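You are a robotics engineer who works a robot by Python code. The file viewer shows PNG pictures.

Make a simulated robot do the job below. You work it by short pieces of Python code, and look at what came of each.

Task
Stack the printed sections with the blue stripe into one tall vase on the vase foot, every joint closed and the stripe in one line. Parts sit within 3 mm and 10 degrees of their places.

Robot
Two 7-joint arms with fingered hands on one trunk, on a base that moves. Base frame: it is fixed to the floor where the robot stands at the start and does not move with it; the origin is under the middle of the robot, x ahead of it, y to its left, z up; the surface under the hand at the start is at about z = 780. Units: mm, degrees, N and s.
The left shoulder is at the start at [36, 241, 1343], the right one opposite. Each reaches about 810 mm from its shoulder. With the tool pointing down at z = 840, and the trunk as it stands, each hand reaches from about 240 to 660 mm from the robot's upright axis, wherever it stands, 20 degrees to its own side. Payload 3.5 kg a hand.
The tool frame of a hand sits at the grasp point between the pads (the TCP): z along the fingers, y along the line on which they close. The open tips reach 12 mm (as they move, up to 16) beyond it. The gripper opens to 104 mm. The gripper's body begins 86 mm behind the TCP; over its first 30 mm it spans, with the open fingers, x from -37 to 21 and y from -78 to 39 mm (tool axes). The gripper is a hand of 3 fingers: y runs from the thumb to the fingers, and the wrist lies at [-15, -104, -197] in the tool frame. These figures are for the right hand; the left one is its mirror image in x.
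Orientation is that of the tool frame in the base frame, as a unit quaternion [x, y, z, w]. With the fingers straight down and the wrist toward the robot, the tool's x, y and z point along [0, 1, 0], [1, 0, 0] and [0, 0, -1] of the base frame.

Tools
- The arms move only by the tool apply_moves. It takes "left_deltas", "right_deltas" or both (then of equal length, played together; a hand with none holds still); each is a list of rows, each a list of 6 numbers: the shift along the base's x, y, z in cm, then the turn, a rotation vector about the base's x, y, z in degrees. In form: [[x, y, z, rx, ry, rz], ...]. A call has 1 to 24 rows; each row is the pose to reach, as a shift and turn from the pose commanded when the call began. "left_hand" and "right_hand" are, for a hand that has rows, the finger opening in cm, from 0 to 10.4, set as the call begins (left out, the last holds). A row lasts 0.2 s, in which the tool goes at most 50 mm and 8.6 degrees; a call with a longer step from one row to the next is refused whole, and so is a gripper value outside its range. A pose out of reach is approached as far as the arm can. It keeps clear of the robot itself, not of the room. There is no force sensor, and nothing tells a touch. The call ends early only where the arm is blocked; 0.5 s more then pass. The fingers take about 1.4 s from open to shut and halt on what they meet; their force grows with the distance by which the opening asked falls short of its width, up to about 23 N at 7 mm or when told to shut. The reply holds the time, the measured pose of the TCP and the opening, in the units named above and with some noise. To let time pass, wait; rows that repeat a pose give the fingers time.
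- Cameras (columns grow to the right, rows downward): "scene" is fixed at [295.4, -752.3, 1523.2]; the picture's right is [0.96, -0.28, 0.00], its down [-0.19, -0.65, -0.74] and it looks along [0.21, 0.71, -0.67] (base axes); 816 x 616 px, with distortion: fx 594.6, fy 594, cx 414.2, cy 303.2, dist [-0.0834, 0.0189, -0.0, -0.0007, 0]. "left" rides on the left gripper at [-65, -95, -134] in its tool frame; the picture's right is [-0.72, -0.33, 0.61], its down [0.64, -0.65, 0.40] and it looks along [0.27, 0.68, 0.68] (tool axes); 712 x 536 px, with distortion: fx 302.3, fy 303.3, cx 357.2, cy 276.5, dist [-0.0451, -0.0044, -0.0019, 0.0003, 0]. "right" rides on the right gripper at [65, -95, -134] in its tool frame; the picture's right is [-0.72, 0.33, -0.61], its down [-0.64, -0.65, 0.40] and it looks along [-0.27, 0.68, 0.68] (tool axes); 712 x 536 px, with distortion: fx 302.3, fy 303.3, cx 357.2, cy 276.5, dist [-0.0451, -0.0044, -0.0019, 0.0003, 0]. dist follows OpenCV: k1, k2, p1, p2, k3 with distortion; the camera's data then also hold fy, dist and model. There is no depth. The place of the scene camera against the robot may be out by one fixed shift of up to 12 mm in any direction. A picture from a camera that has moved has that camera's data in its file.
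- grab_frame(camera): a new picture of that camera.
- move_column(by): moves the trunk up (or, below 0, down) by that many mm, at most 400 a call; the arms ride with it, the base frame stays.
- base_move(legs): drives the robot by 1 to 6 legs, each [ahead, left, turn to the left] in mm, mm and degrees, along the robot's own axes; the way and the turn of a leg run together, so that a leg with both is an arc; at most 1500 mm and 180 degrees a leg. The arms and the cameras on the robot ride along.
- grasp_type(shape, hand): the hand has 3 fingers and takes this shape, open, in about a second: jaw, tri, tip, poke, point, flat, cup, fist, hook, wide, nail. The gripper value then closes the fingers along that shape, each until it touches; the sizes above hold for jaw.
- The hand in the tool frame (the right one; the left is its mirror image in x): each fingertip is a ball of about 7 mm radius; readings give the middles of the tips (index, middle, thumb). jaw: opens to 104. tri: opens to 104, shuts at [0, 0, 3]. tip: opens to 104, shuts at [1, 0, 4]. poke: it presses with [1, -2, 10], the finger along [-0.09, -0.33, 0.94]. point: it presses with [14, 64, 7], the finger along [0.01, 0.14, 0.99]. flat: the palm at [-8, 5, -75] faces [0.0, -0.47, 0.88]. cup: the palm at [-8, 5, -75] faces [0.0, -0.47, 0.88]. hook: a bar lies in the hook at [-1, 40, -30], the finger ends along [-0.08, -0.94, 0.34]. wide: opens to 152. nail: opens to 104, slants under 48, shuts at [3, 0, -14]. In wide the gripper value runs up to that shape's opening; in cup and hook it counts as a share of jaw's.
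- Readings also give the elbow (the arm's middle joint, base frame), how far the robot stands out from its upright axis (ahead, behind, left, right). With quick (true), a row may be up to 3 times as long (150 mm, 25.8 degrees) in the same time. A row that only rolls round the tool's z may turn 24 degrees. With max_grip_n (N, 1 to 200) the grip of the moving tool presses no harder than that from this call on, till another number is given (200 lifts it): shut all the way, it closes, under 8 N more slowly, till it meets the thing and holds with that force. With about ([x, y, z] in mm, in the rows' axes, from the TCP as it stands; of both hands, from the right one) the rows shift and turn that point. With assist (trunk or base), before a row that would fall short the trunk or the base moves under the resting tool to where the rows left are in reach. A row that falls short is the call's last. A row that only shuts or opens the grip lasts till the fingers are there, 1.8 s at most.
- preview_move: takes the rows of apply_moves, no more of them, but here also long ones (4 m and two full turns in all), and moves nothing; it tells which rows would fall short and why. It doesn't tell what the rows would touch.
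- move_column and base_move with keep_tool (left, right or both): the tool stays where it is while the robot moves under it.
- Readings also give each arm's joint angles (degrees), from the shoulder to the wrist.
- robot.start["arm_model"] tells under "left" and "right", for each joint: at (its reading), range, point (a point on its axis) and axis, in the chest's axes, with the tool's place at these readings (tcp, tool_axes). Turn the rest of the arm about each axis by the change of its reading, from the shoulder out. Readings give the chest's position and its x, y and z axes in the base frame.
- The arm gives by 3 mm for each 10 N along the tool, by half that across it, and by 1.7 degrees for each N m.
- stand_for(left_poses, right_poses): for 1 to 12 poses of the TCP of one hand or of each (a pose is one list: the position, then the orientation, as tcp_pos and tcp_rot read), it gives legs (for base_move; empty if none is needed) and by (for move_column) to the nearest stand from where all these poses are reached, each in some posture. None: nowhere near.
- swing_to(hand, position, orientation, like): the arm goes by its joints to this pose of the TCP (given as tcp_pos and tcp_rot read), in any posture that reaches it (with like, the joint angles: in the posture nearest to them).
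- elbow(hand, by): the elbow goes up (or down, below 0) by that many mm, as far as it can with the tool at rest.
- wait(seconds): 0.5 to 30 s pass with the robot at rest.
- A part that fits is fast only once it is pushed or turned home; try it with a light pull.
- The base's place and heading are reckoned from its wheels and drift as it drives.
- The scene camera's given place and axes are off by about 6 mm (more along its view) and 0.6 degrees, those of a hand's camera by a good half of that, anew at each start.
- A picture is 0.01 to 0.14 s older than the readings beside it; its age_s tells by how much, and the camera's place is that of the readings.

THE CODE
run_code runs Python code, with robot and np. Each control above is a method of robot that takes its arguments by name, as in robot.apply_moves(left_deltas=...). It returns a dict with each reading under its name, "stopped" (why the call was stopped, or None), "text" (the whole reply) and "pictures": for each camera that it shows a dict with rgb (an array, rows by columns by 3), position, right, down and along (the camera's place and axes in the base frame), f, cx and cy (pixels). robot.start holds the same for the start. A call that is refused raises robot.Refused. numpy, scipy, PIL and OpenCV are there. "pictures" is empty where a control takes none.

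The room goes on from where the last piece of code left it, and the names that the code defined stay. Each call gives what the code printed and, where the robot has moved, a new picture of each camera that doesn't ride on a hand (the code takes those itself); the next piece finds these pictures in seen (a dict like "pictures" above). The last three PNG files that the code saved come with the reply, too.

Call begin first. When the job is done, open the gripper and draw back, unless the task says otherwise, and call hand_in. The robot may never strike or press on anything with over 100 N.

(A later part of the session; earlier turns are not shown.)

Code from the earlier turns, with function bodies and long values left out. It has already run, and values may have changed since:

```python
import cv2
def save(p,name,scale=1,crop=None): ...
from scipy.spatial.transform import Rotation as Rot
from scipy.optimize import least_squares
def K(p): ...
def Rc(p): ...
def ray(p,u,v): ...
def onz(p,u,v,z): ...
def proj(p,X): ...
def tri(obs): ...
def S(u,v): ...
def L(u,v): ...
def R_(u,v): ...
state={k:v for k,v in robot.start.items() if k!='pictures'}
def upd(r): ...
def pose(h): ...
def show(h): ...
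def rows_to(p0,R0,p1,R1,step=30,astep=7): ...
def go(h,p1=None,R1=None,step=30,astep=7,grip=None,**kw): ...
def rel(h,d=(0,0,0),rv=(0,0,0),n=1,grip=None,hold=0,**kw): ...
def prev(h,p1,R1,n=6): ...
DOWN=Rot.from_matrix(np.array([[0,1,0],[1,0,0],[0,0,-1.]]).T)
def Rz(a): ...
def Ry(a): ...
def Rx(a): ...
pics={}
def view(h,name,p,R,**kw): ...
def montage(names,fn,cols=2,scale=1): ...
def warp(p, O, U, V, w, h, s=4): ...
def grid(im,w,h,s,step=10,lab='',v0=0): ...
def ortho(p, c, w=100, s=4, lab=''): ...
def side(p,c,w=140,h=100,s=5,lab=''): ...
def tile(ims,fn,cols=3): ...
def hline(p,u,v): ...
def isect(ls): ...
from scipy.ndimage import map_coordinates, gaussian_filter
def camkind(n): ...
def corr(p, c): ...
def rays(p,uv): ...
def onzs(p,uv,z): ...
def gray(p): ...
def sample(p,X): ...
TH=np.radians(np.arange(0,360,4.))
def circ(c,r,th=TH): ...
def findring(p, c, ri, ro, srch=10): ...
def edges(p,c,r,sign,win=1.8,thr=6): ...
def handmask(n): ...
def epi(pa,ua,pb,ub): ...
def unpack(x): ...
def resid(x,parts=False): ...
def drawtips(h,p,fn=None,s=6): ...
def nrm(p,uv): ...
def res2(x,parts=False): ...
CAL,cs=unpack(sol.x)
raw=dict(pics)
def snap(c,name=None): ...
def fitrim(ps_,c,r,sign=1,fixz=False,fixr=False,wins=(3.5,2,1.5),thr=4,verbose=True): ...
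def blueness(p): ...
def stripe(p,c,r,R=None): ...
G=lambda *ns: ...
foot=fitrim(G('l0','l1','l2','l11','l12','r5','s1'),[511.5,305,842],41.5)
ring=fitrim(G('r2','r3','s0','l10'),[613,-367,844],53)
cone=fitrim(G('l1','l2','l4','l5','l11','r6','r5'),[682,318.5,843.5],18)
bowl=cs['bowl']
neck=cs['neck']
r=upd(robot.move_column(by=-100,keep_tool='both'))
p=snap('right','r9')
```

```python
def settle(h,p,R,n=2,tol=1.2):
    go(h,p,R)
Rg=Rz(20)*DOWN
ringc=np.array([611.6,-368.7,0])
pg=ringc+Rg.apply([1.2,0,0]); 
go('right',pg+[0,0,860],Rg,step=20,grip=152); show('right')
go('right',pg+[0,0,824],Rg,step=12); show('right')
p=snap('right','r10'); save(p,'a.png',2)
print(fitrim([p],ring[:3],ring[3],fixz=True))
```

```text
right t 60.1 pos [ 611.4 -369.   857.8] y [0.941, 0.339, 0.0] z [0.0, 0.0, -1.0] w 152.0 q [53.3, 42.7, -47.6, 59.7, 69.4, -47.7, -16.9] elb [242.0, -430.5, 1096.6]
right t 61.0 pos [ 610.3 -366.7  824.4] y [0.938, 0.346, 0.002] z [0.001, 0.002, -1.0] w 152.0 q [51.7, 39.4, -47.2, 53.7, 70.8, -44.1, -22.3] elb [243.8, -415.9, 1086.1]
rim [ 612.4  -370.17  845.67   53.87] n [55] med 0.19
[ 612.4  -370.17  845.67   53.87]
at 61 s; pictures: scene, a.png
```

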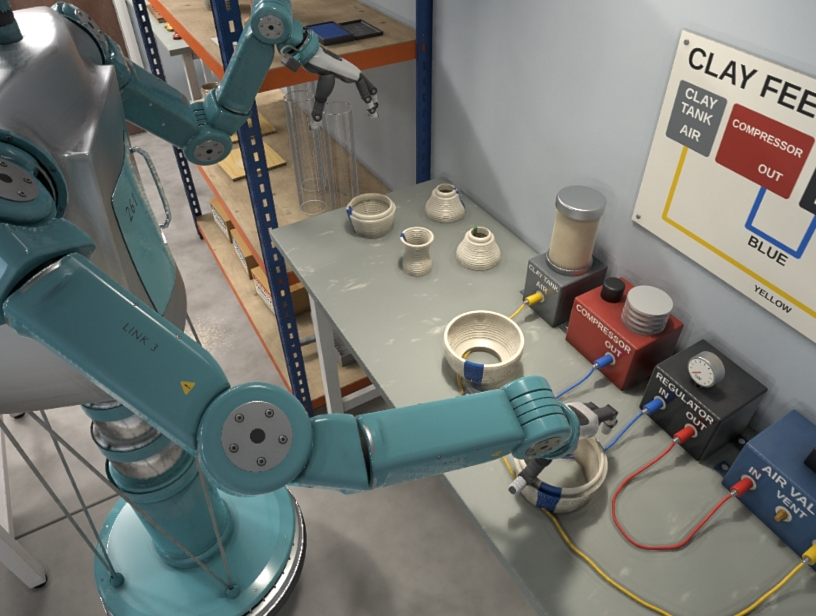

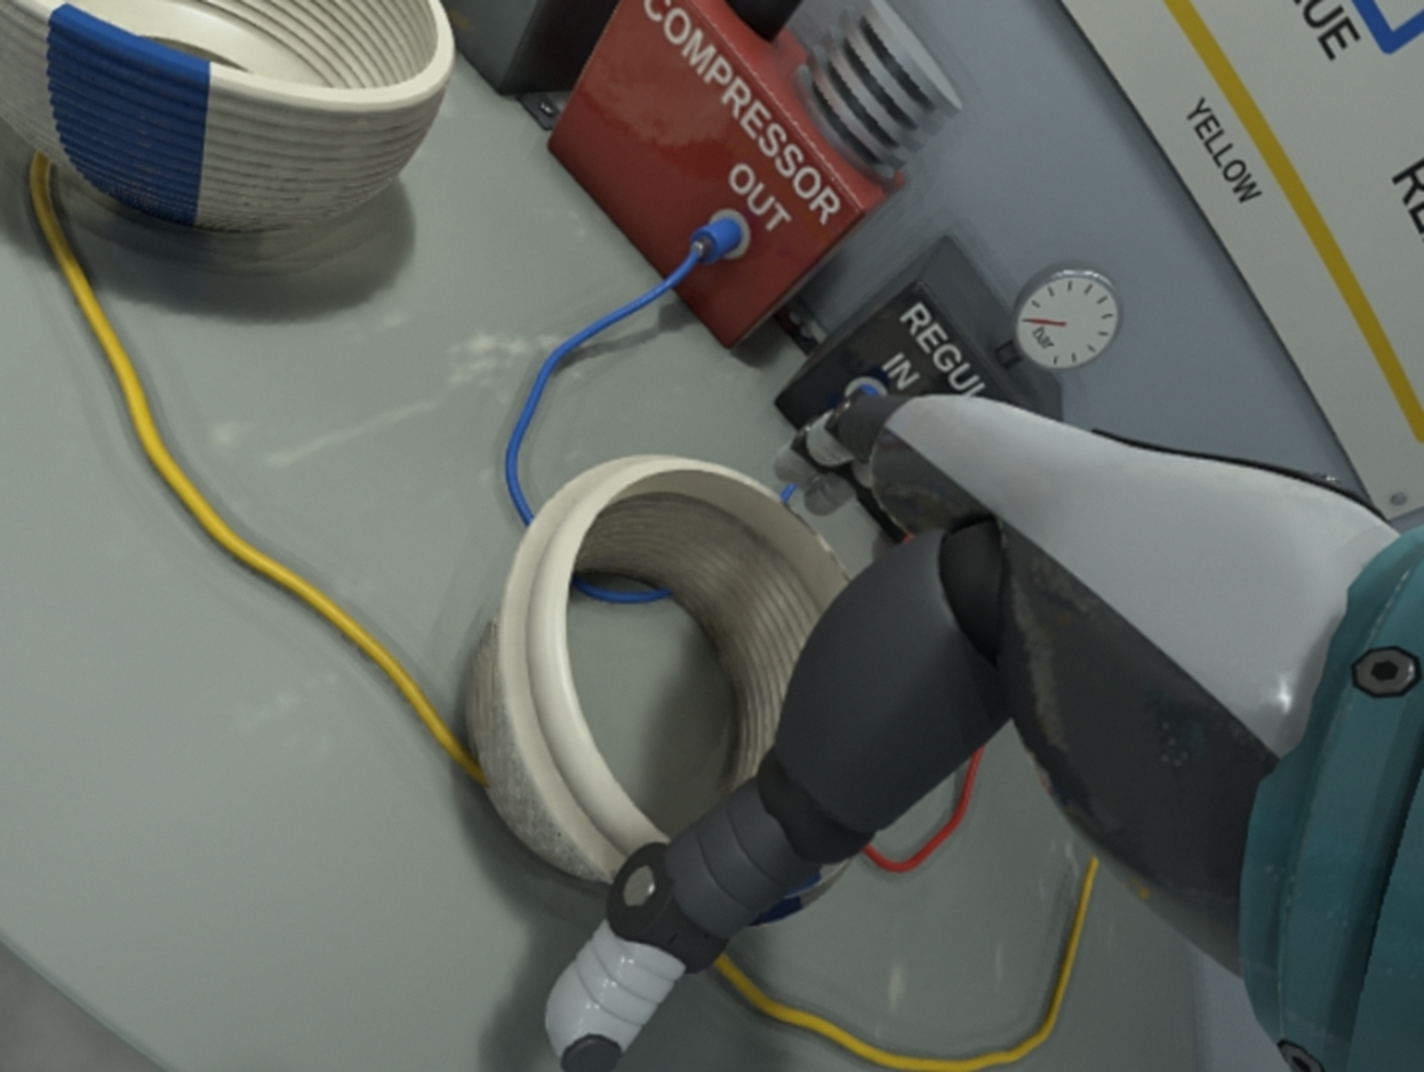

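```python
rel('right',grip=134,hold=1)
rel('right',grip=100,hold=4,max_grip_n=15); show('right'); print(state['right_fingertips'])
p=snap('right','r11'); print(fitrim([p],ring[:3],ring[3],fixz=True))
rel('right',(0,0,20),n=4,hold=1); show('right'); print(state['right_fingertips'])
q=snap('right','r12'); print(fitrim([q],ring[:3]+[0,0,20],ring[3],fixr=True))
montage(['r11','r12'],'a.png',2,1.2)
```

```text
right t 64.3 pos [ 611.9 -366.4  825.6] y [0.937, 0.348, 0.004] z [0.004, -0.001, -1.0] w 119.9 q [51.9, 39.4, -47.2, 53.8, 70.7, -44.2, -22.1] elb [245.7, -419.1, 1086.5]
[[6.1, 68.6, -3.4], [-11.7, 64.3, 1.1], [-0.3, -69.2, -4.2]]
rim [ 613.05 -368.38  845.67   52.72] n [51] med 0.14
[ 613.05 -368.38  845.67   52.72]
right t 65.5 pos [ 610.5 -366.9  844.3] y [0.938, 0.348, -0.004] z [-0.002, -0.006, -1.0] w 120.3 q [52.4, 41.7, -47.3, 58.6, 69.0, -46.9, -18.0] elb [245.2, -427.3, 1093.5]
[[6.1, 68.6, -3.4], [-11.7, 64.3, 1.1], [0.8, -69.1, -3.6]]
rim [ 611.25 -366.82  861.48   52.76] n [53] med 0.16
[ 611.25 -366.82  861.48   52.76]
at 66 s; pictures: scene, a.png
```

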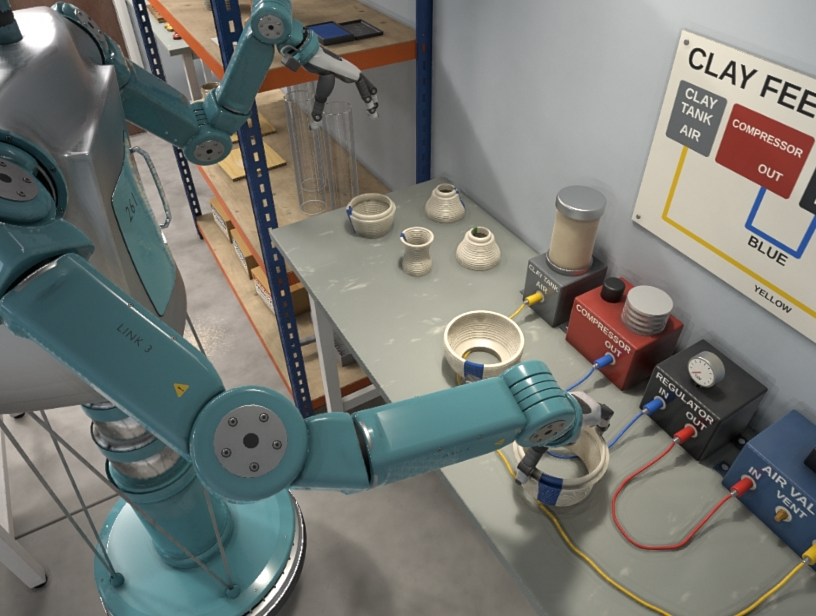

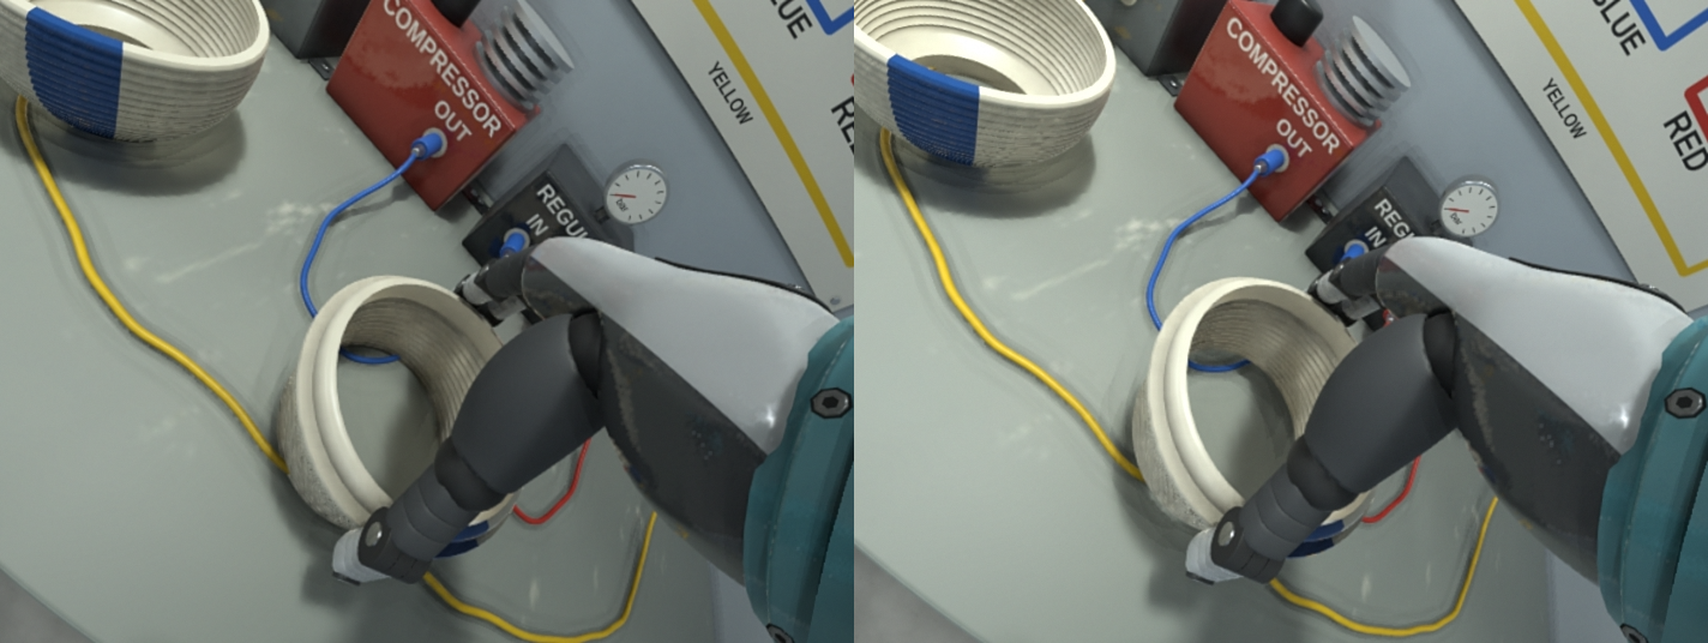

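```python
p0,_=pose('right')
go('right',[p0[0],p0[1],925],Rg,step=15)
go('right',[490,-280,925],Rz(10)*DOWN,step=22,astep=4)
go('right',[470,10,925],Rz(-10)*DOWN,step=22,astep=4); show('right')
go('right',[470,10,840],Rz(-10)*DOWN,step=15); show('right')
q=snap('right','r13'); print(fitrim([q],[470,10,859],ring[3],fixr=True))
save(q,'a.png',1.5)
```

```text
right t 72.2 pos [472.2  11.1 924.6] y [0.986, -0.168, 0.002] z [0.001, -0.002, -1.0] w 118.5 q [52.0, 5.2, -65.4, 99.7, 8.7, -104.2, 73.9] elb [281.0, -244.0, 1041.8]
right t 73.7 pos [469.    9.1 836.9] y [0.985, -0.172, -0.007] z [-0.007, -0.001, -1.0] w 119.3 q [45.5, 6.0, -70.2, 90.3, 3.5, -91.4, 77.9] elb [255.7, -244.2, 1016.4]
rim [466.51   8.92 857.36  52.76] n [47] med 0.29
[466.51   8.92 857.36  52.76]
at 74 s; pictures: scene, a.png
```

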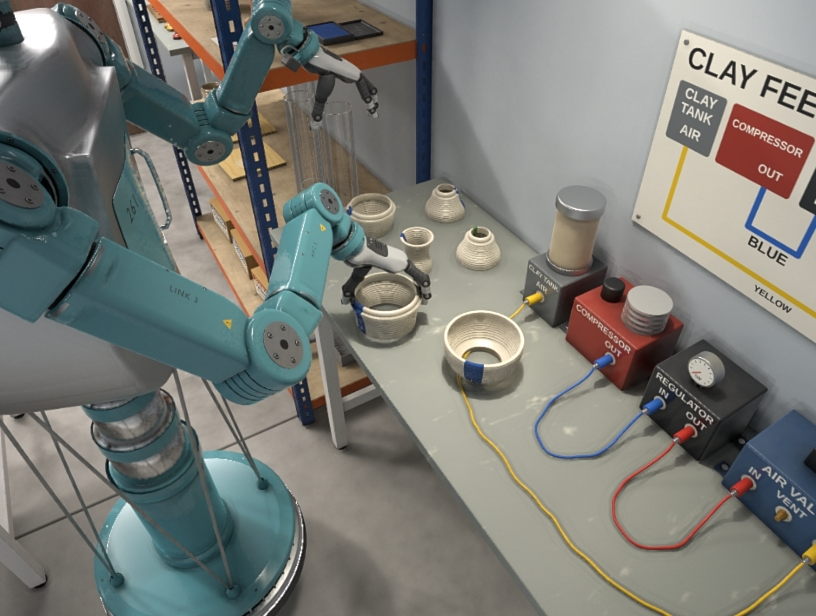

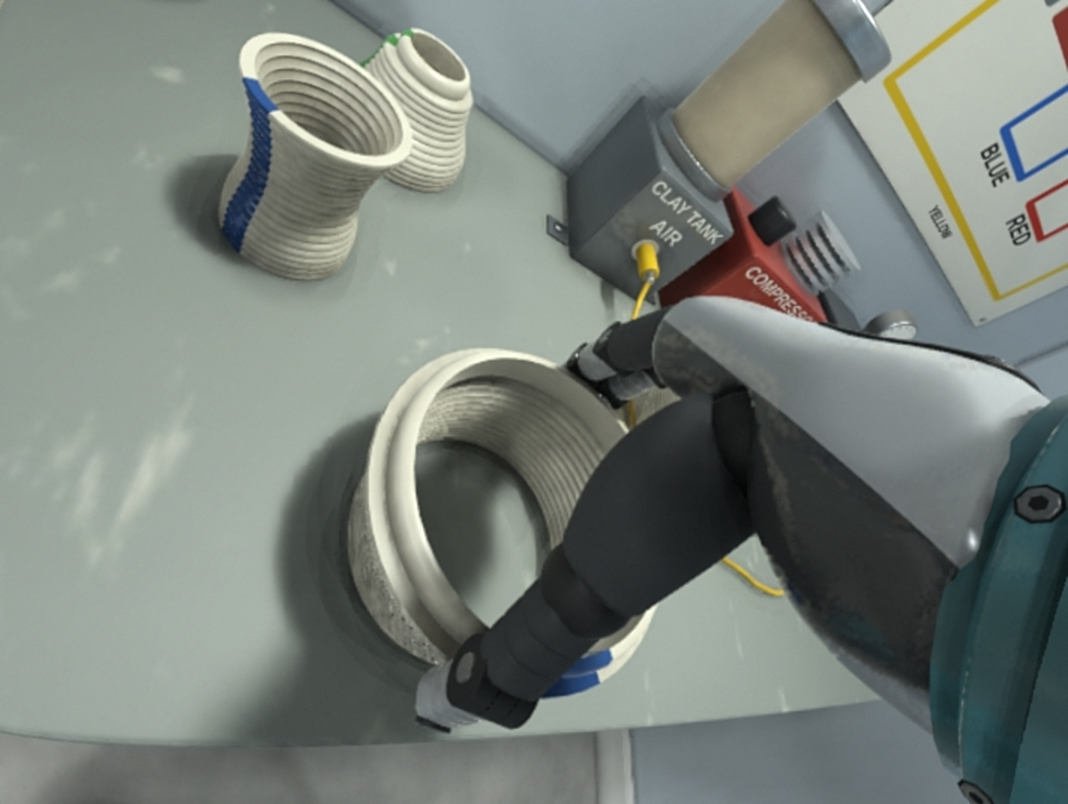

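```python
print(state['right_fingertips'])
rel('right',(0,0,-13),n=5,hold=2); show('right')
q=snap('right','r14')
rel('right',grip=150,hold=2)
rel('right',(0,0,110),n=7); 
view('right','r15',[470,-90,940],Rz(0)*DOWN)
ring=fitrim(G('r15')+[snap('scene')],[468,9,845],52.76); print(stripe(pics['r15'],ring,ring[3]+1.5))
montage(['r14','r15'],'a.png',2,1.1)
```

```text
[[6.3, 68.4, -2.3], [-10.6, 63.3, 1.9], [-0.1, -70.3, -4.3]]
right t 75.2 pos [467.6  10.3 827.9] y [0.985, -0.173, -0.0] z [0.0, 0.003, -1.0] w 119.5 q [44.7, 6.0, -70.6, 89.0, 2.3, -89.8, 78.5] elb [253.4, -246.1, 1013.4]
right t 80.8 pos [471.6 -89.4 940.6] y [1.0, -0.006, 0.006] z [0.006, 0.003, -1.0] w 150.3 q [49.0, 25.3, -58.1, 116.3, 18.3, -97.2, 62.4] elb [258.4, -347.3, 1047.0]
rim [466.89   9.16 844.91  52.72] n [87, 72] med 0.12
(np.float64(-160.2), 27.5)
at 81 s; pictures: scene, a.png
```

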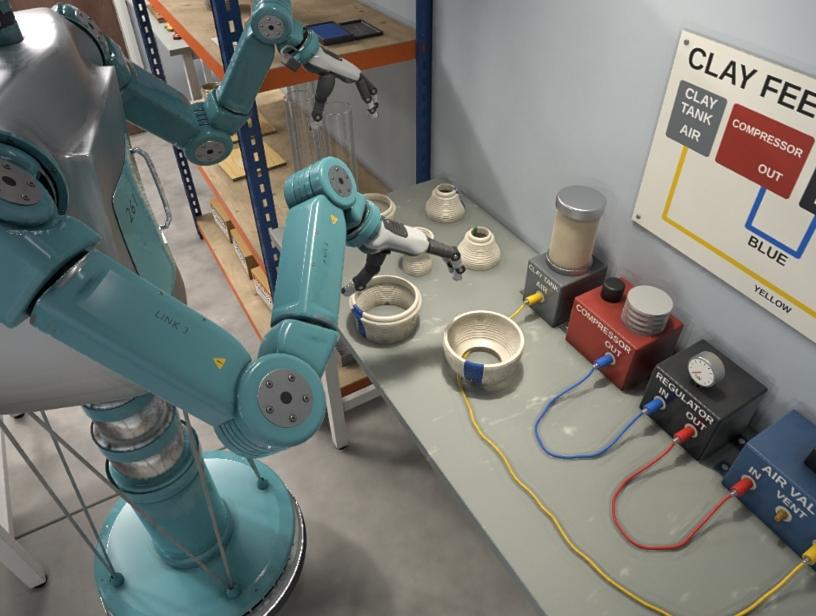

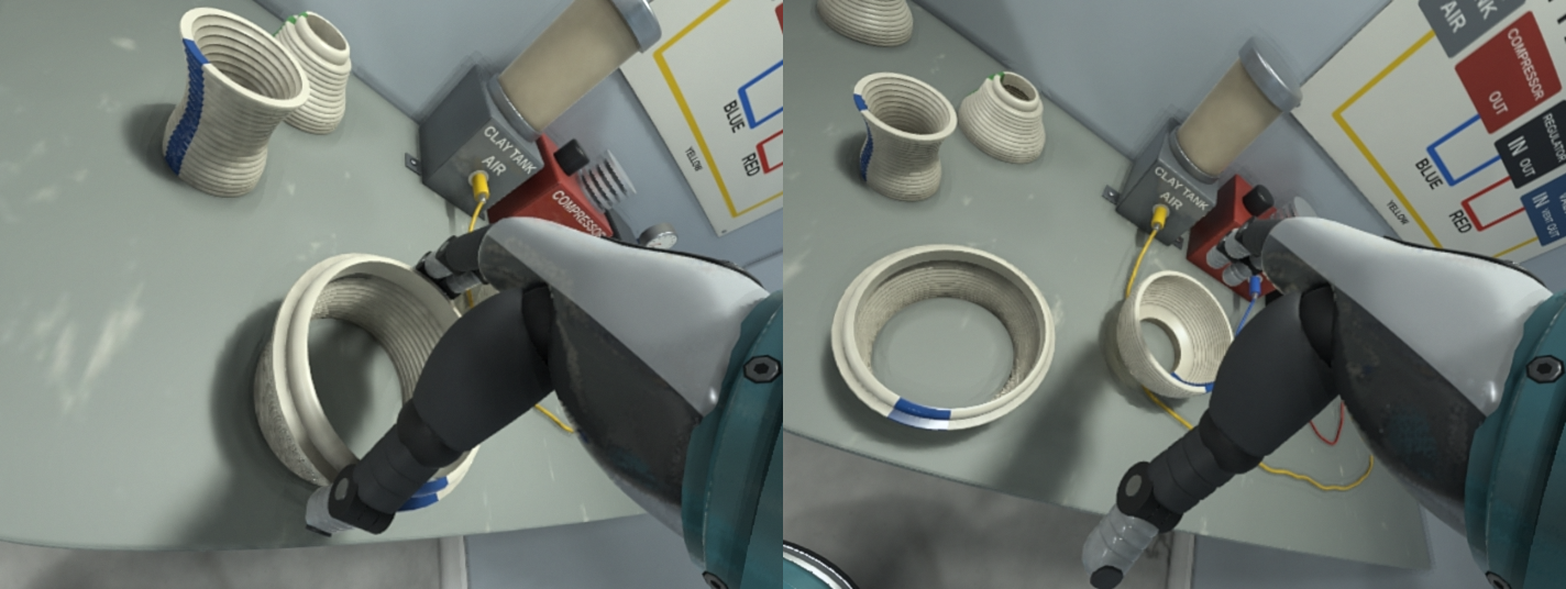

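```python
go('right',[500,-330,950],Rz(0)*DOWN); show('right')
go('left',[490,260,950],Rz(5)*DOWN); show('left')
upd(robot.grasp_type(shape='wide',hand='left'))
view('left','l13',[500,130,940],Rz(10)*DOWN)
Lg=Rz(15)*DOWN
view('left','l14',[467,9,910],Lg)
print(state['left_fingertips'])
for n in('l13','l14'): print(fitrim(G(n),ring[:3],52.76,fixz=True,verbose=False),stripe(pics[n],ring,54))
montage(['l13','l14'],'a.png',2,1.1)
```

```text
right t 83.1 pos [ 498.1 -328.2  949.7] y [1.0, -0.003, 0.0] z [0.0, 0.0, -1.0] w 150.3 q [40.8, 62.7, -41.4, 113.4, 44.2, -67.8, 43.1] elb [162.4, -496.2, 1127.9]
left t 84.3 pos [489.8 259.  951.2] y [0.997, 0.083, -0.001] z [-0.001, -0.001, -1.0] w 103.9 q [24.6, 22.5, -10.4, 119.2, 15.1, -97.1, 23.1] elb [170.6, 350.4, 986.5]
left t 87.3 pos [501.9 131.3 940.4] y [0.984, 0.176, 0.003] z [0.002, 0.006, -1.0] w 151.6 q [34.3, 11.9, -33.3, 111.5, 0.1, -101.8, 42.5] elb [220.1, 287.4, 994.8]
left t 89.3 pos [466.7   7.6 905.8] y [0.967, 0.255, 0.0] z [0.0, 0.0, -1.0] w 151.9 q [39.0, 1.2, -54.4, 100.6, -6.9, -105.2, 65.0] elb [233.6, 222.1, 1000.4]
[[-6.0, 82.8, -14.1], [10.8, 83.1, -12.9], [-0.2, -84.3, -15.7]]
[466.4    8.37 844.91  53.05] (np.float64(-126.2), 108.0)
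[466.15   8.21 844.91  52.86] (np.float64(-159.4), 26.25)
at 89 s; pictures: scene, a.png
```

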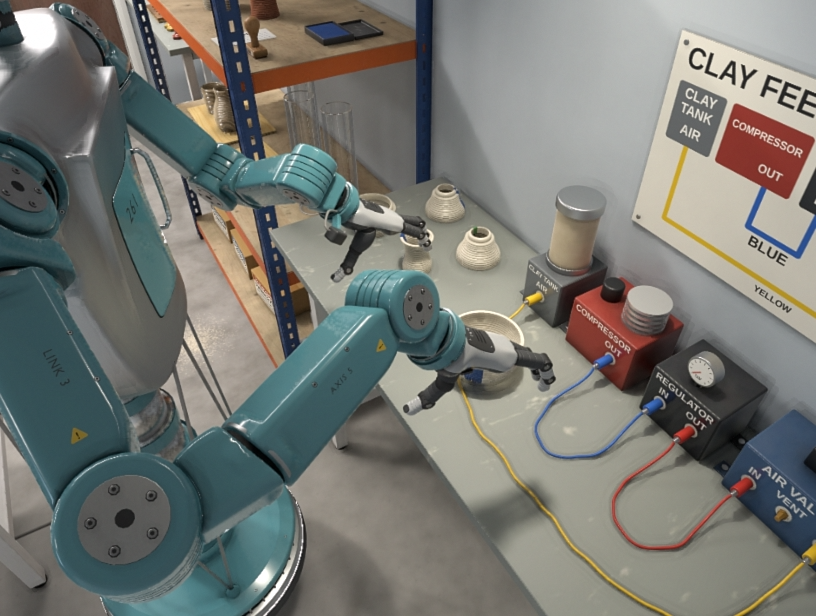

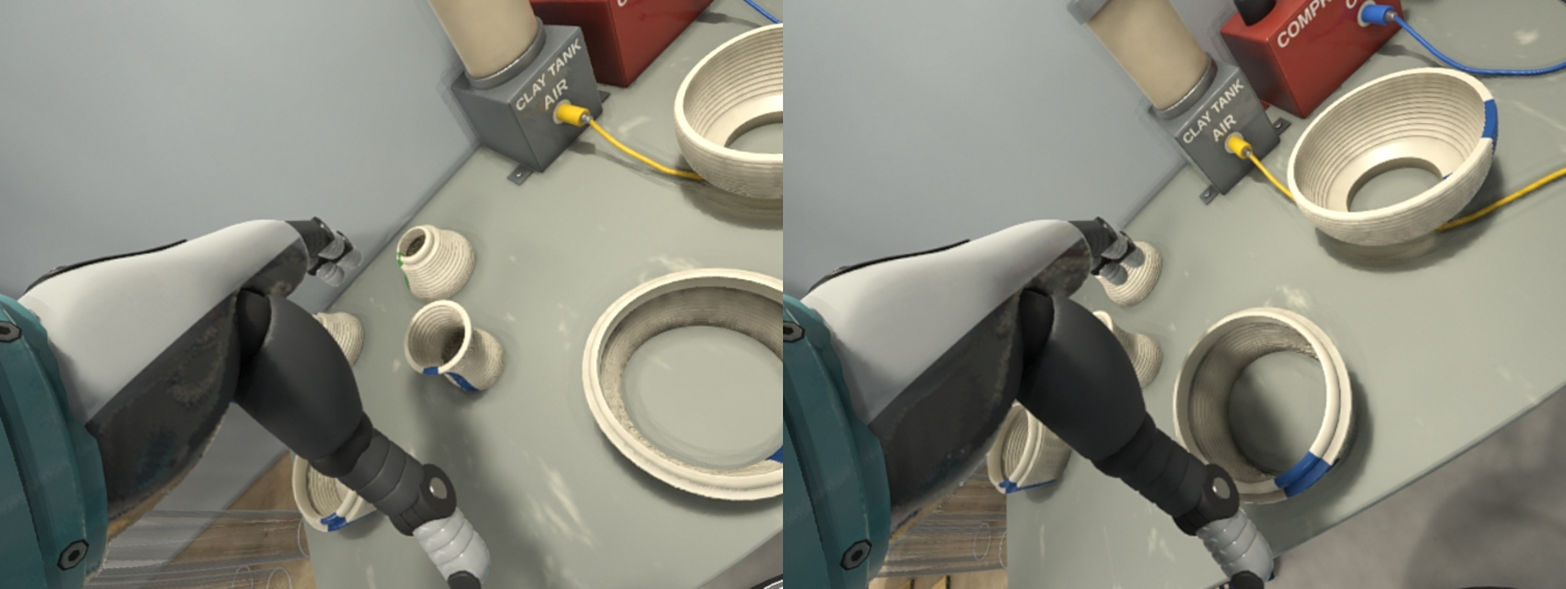

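```python
def tiltR(t): return Rot.from_rotvec([t[0],t[1],0],degrees=True)
def circ3(c,R,r,h=0,th=TH): return np.array(c[:3])+R.apply(circ([0,0,h],r,th))
def edges3(p,c,R,r,h,sign,win,thr,th=TH):
    rs=np.arange(-win,win+.01,0.1); X=np.array([circ3(c,R,r+a,h,th) for a in rs]); g=sample(p,X)
    d=sign*np.gradient(gaussian_filter(g,(2,0)),0.1,axis=0); d=np.nan_to_num(d); k=d.argmax(0)
    ok=(k>1)&(k<len(rs)-2)&(d.max(0)>thr)
    return proj(p,X[k,np.arange(len(th))])[ok] if ok.any() else np.zeros((0,2))
def fit3(ps_,c,rings,R0=None,wins=(3,2,1.2,1.0),thr=4,draw=None,verbose=True):
    # rings: list of (r,h,sign)
    R0=R0 or Rot.identity(); x=np.r_[c[:3],0,0].astype(float)
    for win in wins:
        R=R0*tiltR(x[3:]); es=[(p,r,h,edges3(p,x,R,r,h,s,win,thr)) for p in ps_ for r,h,s in rings]
        es=[(p,r,h,uv,rays(p,uv)) for p,r,h,uv in es if len(uv)]
        def f(y):
            Ri=(R0*tiltR(y[3:])).inv(); out=[]
            for p,r,h,uv,d in es:
                o=Ri.apply(p['position']-y[:3]); dd=Ri.apply(d); X=o+dd*((h-o[2])/dd[:,2])[:,None]
                out.append((np.linalg.norm(X[:,:2],axis=1)-r)*min(1,200/np.linalg.norm(o)))
            out.append(y[3:]*0.02); return np.concatenate(out)
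        x=least_squares(f,x,loss='cauchy',f_scale=0.25).x
    R=R0*tiltR(x[3:])
    if verbose: print('fit3 c',x[:3],'axis',np.round(R.apply([0,0,1]),3).tolist(),'n',[len(e[3]) for e in es],'med',np.median(abs(f(x))).round(2))
    if draw:
        ims=[]
        for p in ps_:
            uv=proj(p,circ3(x,R,rings[0][0]+18,rings[0][1])); lo=np.maximum(uv.min(0).astype(int)-10,0); hi=uv.max(0).astype(int)+10
            crop=p['rgb'][lo[1]:hi[1],lo[0]:hi[0]]; s=600/max(crop.shape[:2]); im=cv2.resize(crop,None,fx=s,fy=s,interpolation=cv2.INTER_CUBIC)
            for r,h,sg in rings:
                for u in proj(p,circ3(x,R,r,h)): cv2.circle(im,tuple(((u-lo+.5)*s).astype(int)),1,(255,0,0),-1)
            ims.append(im)
        tile(ims,draw,min(3,len(ims)))
    return x[:3],R
pg=np.array([466.4,8.6,0])+Lg.apply([-1.2,0,0])
go('left',pg+[0,0,850],Lg,step=15); go('left',pg+[0,0,822],Lg,step=10); show('left')
p=snap('left','l15'); fit3([p],ring,[(52.76,0,1)])
rel('left',grip=134,hold=1)
rel('left',grip=100,hold=4,max_grip_n=18); show('left'); print(state['left_fingertips'])
p=snap('left','l16'); fit3([p],ring,[(52.76,0,1)])
rel('left',(0,0,30),n=5,hold=3); show('left'); print(state['left_fingertips'])
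p=snap('left','l17'); c,R=fit3([p],ring[:3]+[0,0,28],[(52.76,0,1)],draw='a.png')
```

```text
left t 91.4 pos [468.1   8.6 822.3] y [0.964, 0.265, -0.001] z [-0.002, 0.001, -1.0] w 151.9 q [34.3, 2.4, -57.7, 89.6, -9.7, -91.5, 70.6] elb [214.8, 228.9, 985.4]
fit3 c [462.84   7.58 850.02] axis [0.025, -0.003, 1.0] n [59] med 0.15
left t 94.5 pos [468.2   8.  823. ] y [0.964, 0.265, 0.002] z [0.001, 0.002, -1.0] w 130.5 q [34.3, 2.4, -57.7, 89.7, -9.8, -91.6, 70.6] elb [214.8, 228.9, 985.4]
[[-6.4, 70.0, -4.9], [11.3, 70.6, -3.6], [0.6, -71.1, -4.6]]
fit3 c [464.27   8.48 849.22] axis [0.028, 0.005, 1.0] n [52] med 0.15
left t 96.3 pos [468.6  10.2 853.5] y [0.964, 0.265, -0.001] z [-0.002, 0.001, -1.0] w 122.4 q [35.7, 2.3, -56.1, 94.2, -8.7, -96.6, 68.1] elb [221.2, 228.5, 985.3]
[[-6.2, 68.7, -3.2], [10.1, 64.6, 0.1], [0.1, -68.5, -4.2]]
fit3 c [469.92   9.77 874.09] axis [0.024, -0.03, 0.999] n [54] med 0.1
at 96 s; pictures: scene, a.png
```

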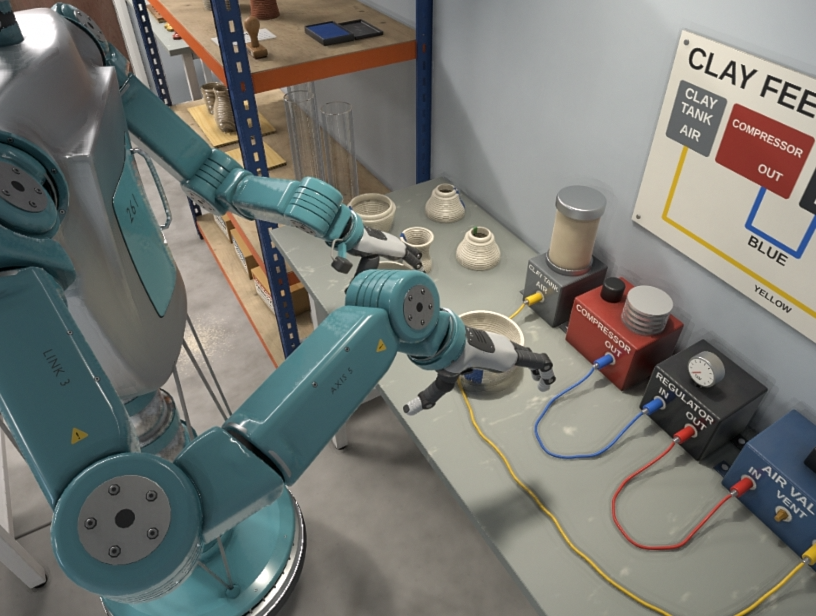

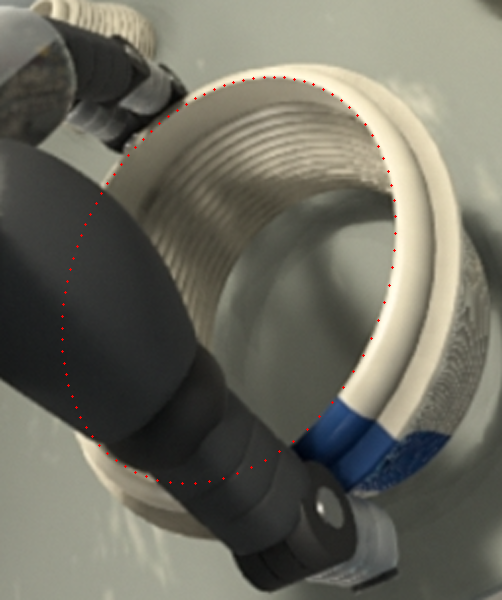

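```python
p0,_=pose('left')
go('left',[p0[0],p0[1],930],Lg,step=15)
go('left',[480,200,930],Rz(5)*DOWN,step=20,astep=3)
go('left',[511.6,305.4,930],Rz(-0.7)*DOWN,step=15,astep=3); 
go('left',[511.6,305.4,905],Rz(-0.7)*DOWN,step=10); show('left')
upd(robot.grasp_type(shape='jaw',hand='right'))
go('right',[470,-150,930],Rz(20)*Ry(-30)*DOWN); show('right')
Rv=Rz(48)*Ry(-45)*DOWN
prev('right',[520,70,890],Rv)
```

```text
STOPPED: stopped in row 8 (left hand): the arm was blocked; the commanded pose is now the measured one
STOPPED: stopped in row 4 (left hand): the arm was blocked; the commanded pose is now the measured one
left t 104.6 pos [504.1 281.7 916.5] y [1.0, -0.004, -0.01] z [-0.01, -0.01, -1.0] w 122.4 q [25.9, 37.9, -19.9, 111.5, 28.4, -81.0, 28.7] elb [169.3, 418.4, 1025.7]
right t 107.6 pos [ 469.2 -148.7  930.6] y [0.815, 0.294, 0.499] z [0.469, 0.171, -0.866] w 99.3 q [20.3, 48.3, -46.3, 127.2, -6.3, -46.8, 55.5] elb [127.0, -451.7, 1039.1]
every row is in reach
right fingertips at the last pose, as now bent (base frame): [[545.0, 105.0, 930.0], [558.0, 94.0, 929.0], [493.0, 37.0, 847.0]]
at 108 s; pictures: scene
```

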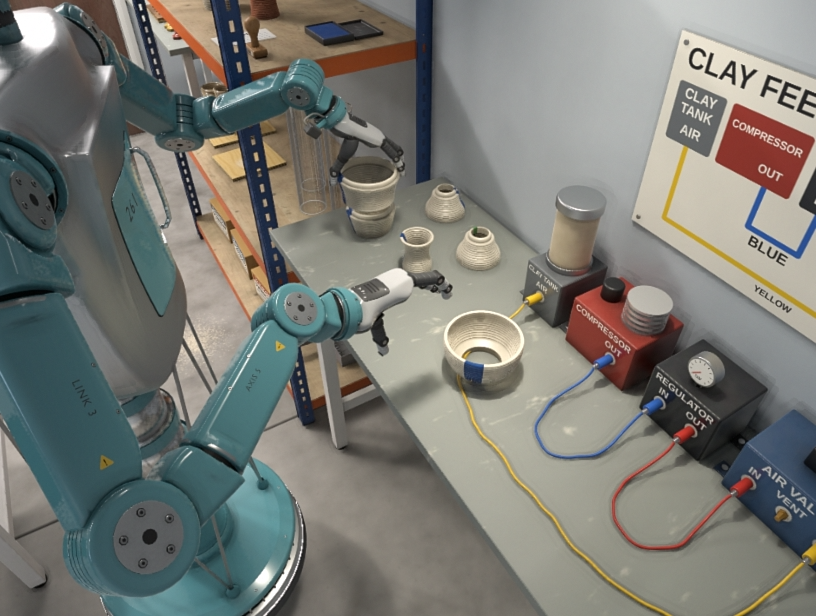

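```python
class Blocked(Exception): pass
def upd(r):
    for k,v in r.items():
        if k!='pictures': state[k]=v
    if r.get('stopped'): raise Blocked(r['stopped'])
    return r
rel('left',(-3,-25,12),n=3); show('left')
upd(robot.elbow(hand='left',by=-80)); show('left')
s=snap('scene'); 
a=s['rgb'][0:300,130:530]; b=raw['s0']['rgb'][0:300,130:530]; c=raw['s1']['rgb'][0:300,130:530]
tile([cv2.resize(x,None,fx=2,fy=2,interpolation=cv2.INTER_CUBIC) for x in (a,c,b,cv2.absdiff(a,c))],'a.png',2)
p=snap('left','l18'); save(p,'b.png',1.5)
```

```text
left t 108.6 pos [500.1 257.1 930.3] y [1.0, -0.004, -0.01] z [-0.01, -0.01, -1.0] w 122.7 q [28.0, 35.6, -22.0, 114.4, 26.3, -85.6, 31.3] elb [176.3, 406.5, 1022.0]
left t 110.0 pos [499.3 258.  928.9] y [1.0, -0.004, -0.011] z [-0.011, -0.011, -1.0] w 123.3 q [22.4, 7.7, 1.2, 114.2, 8.4, -94.6, 2.2] elb [169.9, 281.5, 965.3]
at 110 s; pictures: scene, a.png, b.png
```

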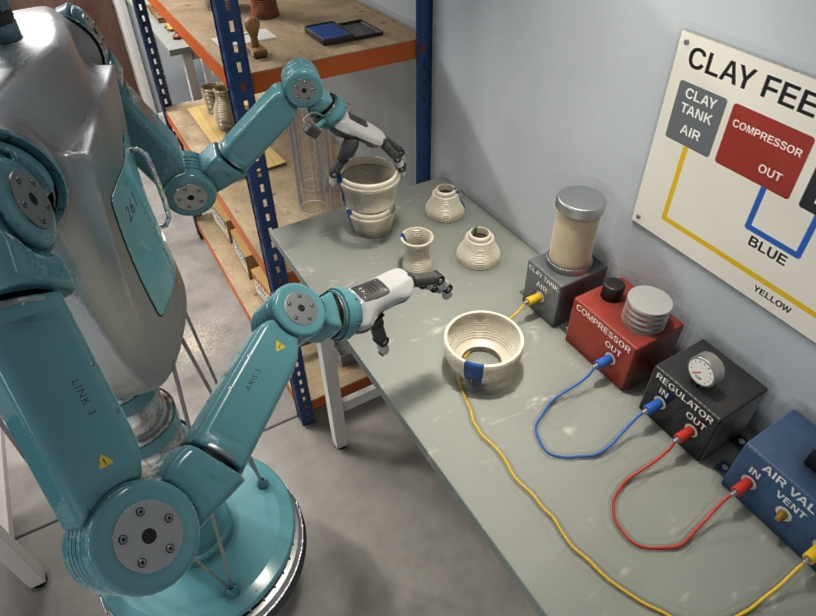

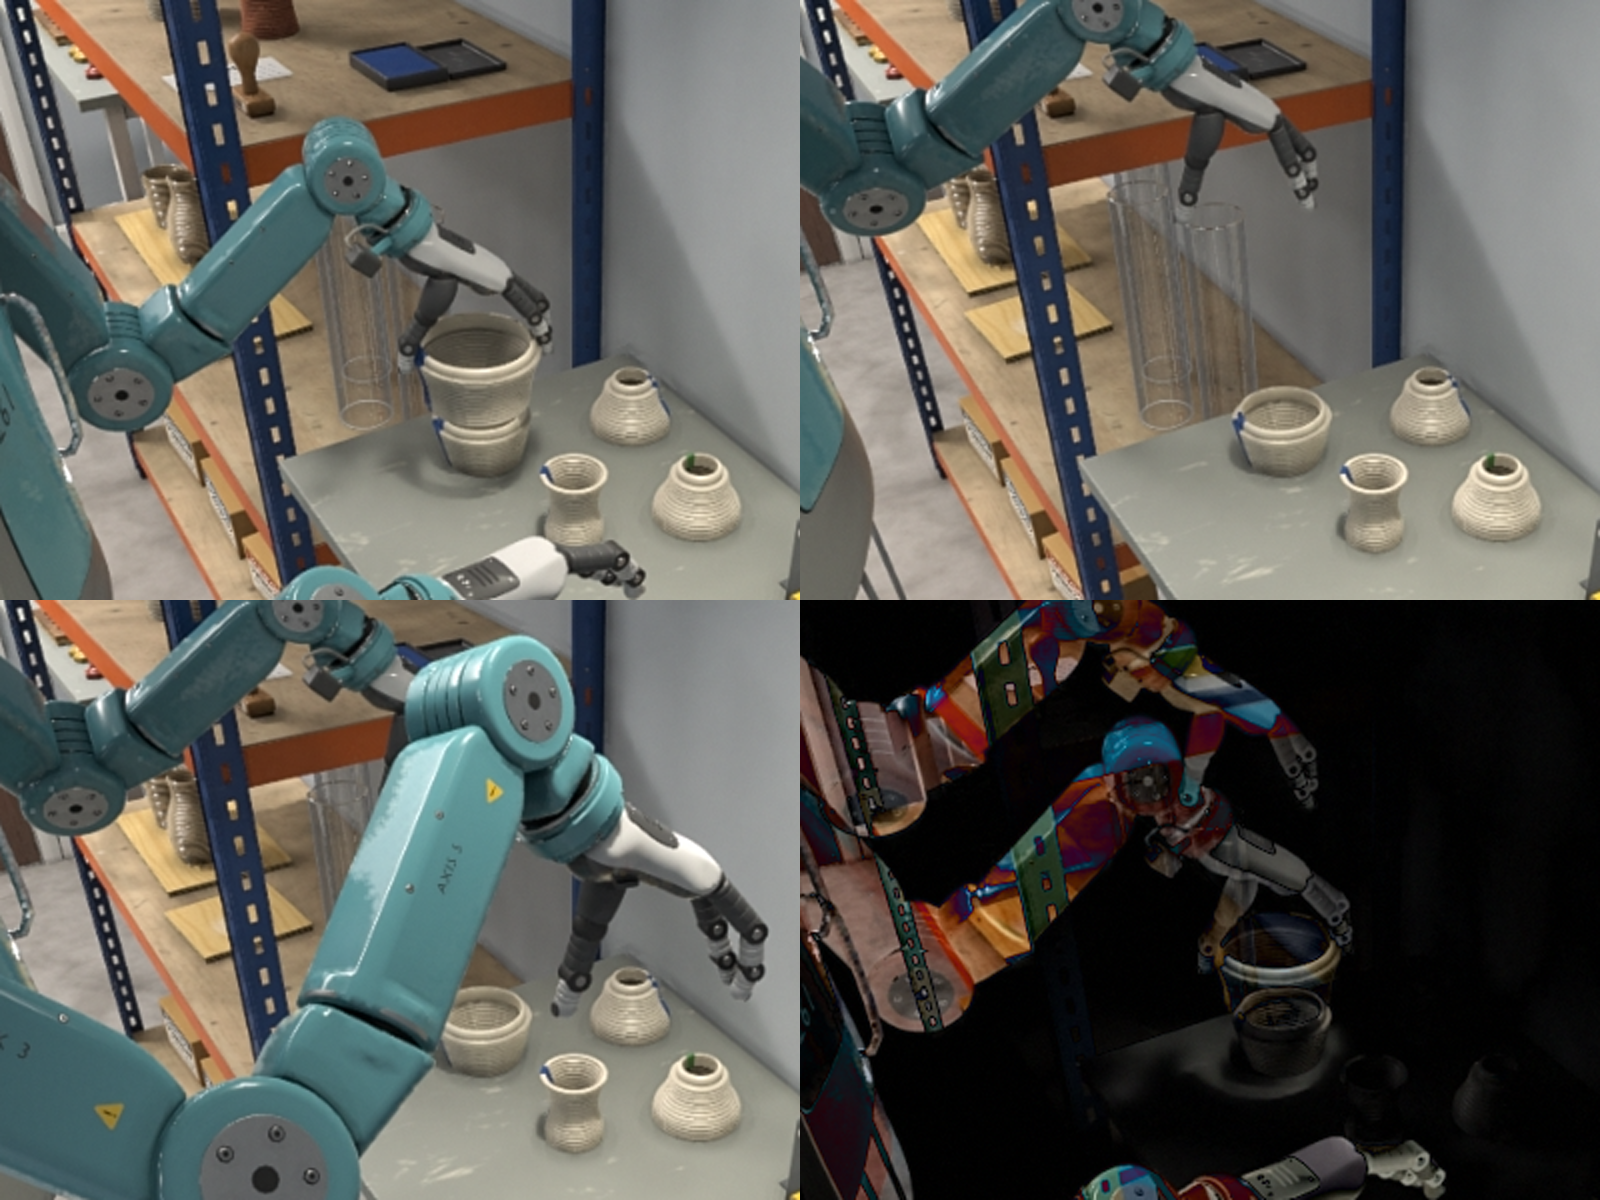

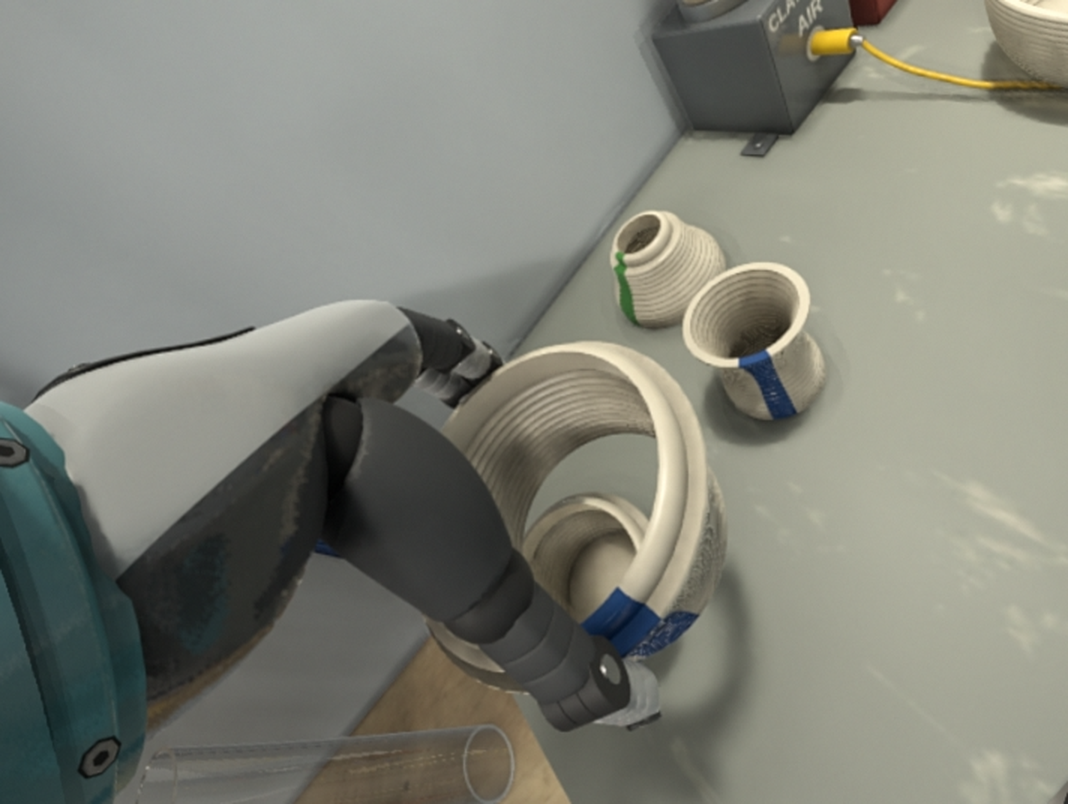

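```python
print(state['robot x, y, heading']); print(fitrim(G('l18'),neck[:3],neck[4],sign=-1,fixz=True,verbose=False), neck)
UP=np.array([[265,445.],[305,455],[255,490]])
def clear_left():
    p,R=pose('left'); w=p+R.apply([15,-104,-197]); e=np.array(state['left_elbow'])
    pts=e[:2]+np.linspace(0,1,20)[:,None]*(w-e)[:2]
    return np.linalg.norm(pts[:,None]-UP,axis=2).min()
def lgo(p1=None,R1=None,step=20,astep=4,chunk=45,achunk=15,**kw):
    p0,R0=pose('left')
    if p1 is None: p1=p0
    if R1 is None: R1=R0
    d,rv,n=rows_to(p0,R0,p1,R1,chunk,achunk)
    for i in range(1,n+1):
        if clear_left()<135 and state['left_elbow'][1]>300:
            upd(robot.elbow(hand='left',by=-30)); print('elbow lowered',state['left_elbow'])
        if clear_left()<100: raise Blocked('too near the shelf')
        go('left',p0+d*i/n,Rot.from_rotvec(rv*i/n,degrees=True)*R0,step,astep,**kw)
    print('clear',round(clear_left()),end=' '); show('left')
lgo([511.6,305.4,930],Rz(-0.7)*DOWN)
lgo([511.6,305.4,903],Rz(-0.7)*DOWN,step=10)
view('right','r16',[500,60,890],Rv)
s=snap('scene','s2'); p=snap('left','l19'); save(pics['r16'],'a.png',1.5)
c,R=fit3(G('l19','r16','s2'),pose('left')[0]+[1,0,21],[(52.76,0,1)],draw='b.png')
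```

```text
[-2.1, 2.3, -0.1]
[565.29 145.17 856.49  31.91] [565.33 144.86 856.49  27.42  32.06]
clear 124 left t 111.8 pos [512.  305.3 929.2] y [1.0, -0.014, 0.0] z [-0.0, -0.003, -1.0] w 123.3 q [23.6, 14.8, 4.2, 110.1, 16.0, -91.6, 0.7] elb [172.8, 321.1, 976.2]
elbow lowered [179.9, 278.2, 970.8]
clear 140 left t 113.5 pos [511.6 302.8 905.2] y [1.0, -0.014, 0.0] z [0.0, 0.0, -1.0] w 123.3 q [21.4, 9.8, 7.4, 108.1, 12.3, -88.0, -4.5] elb [159.3, 293.9, 966.2]
right t 116.1 pos [501.4  58.  888.3] y [0.472, 0.526, 0.708] z [0.476, 0.524, -0.706] w 99.3 q [30.9, 20.9, -58.7, 91.4, -12.4, -8.5, 44.9] elb [192.1, -323.9, 985.8]
fit3 c [509.48 302.75 926.37] axis [-0.001, -0.002, 1.0] n [48, 16, 35] med 0.15
at 116 s; pictures: scene, a.png, b.png
```

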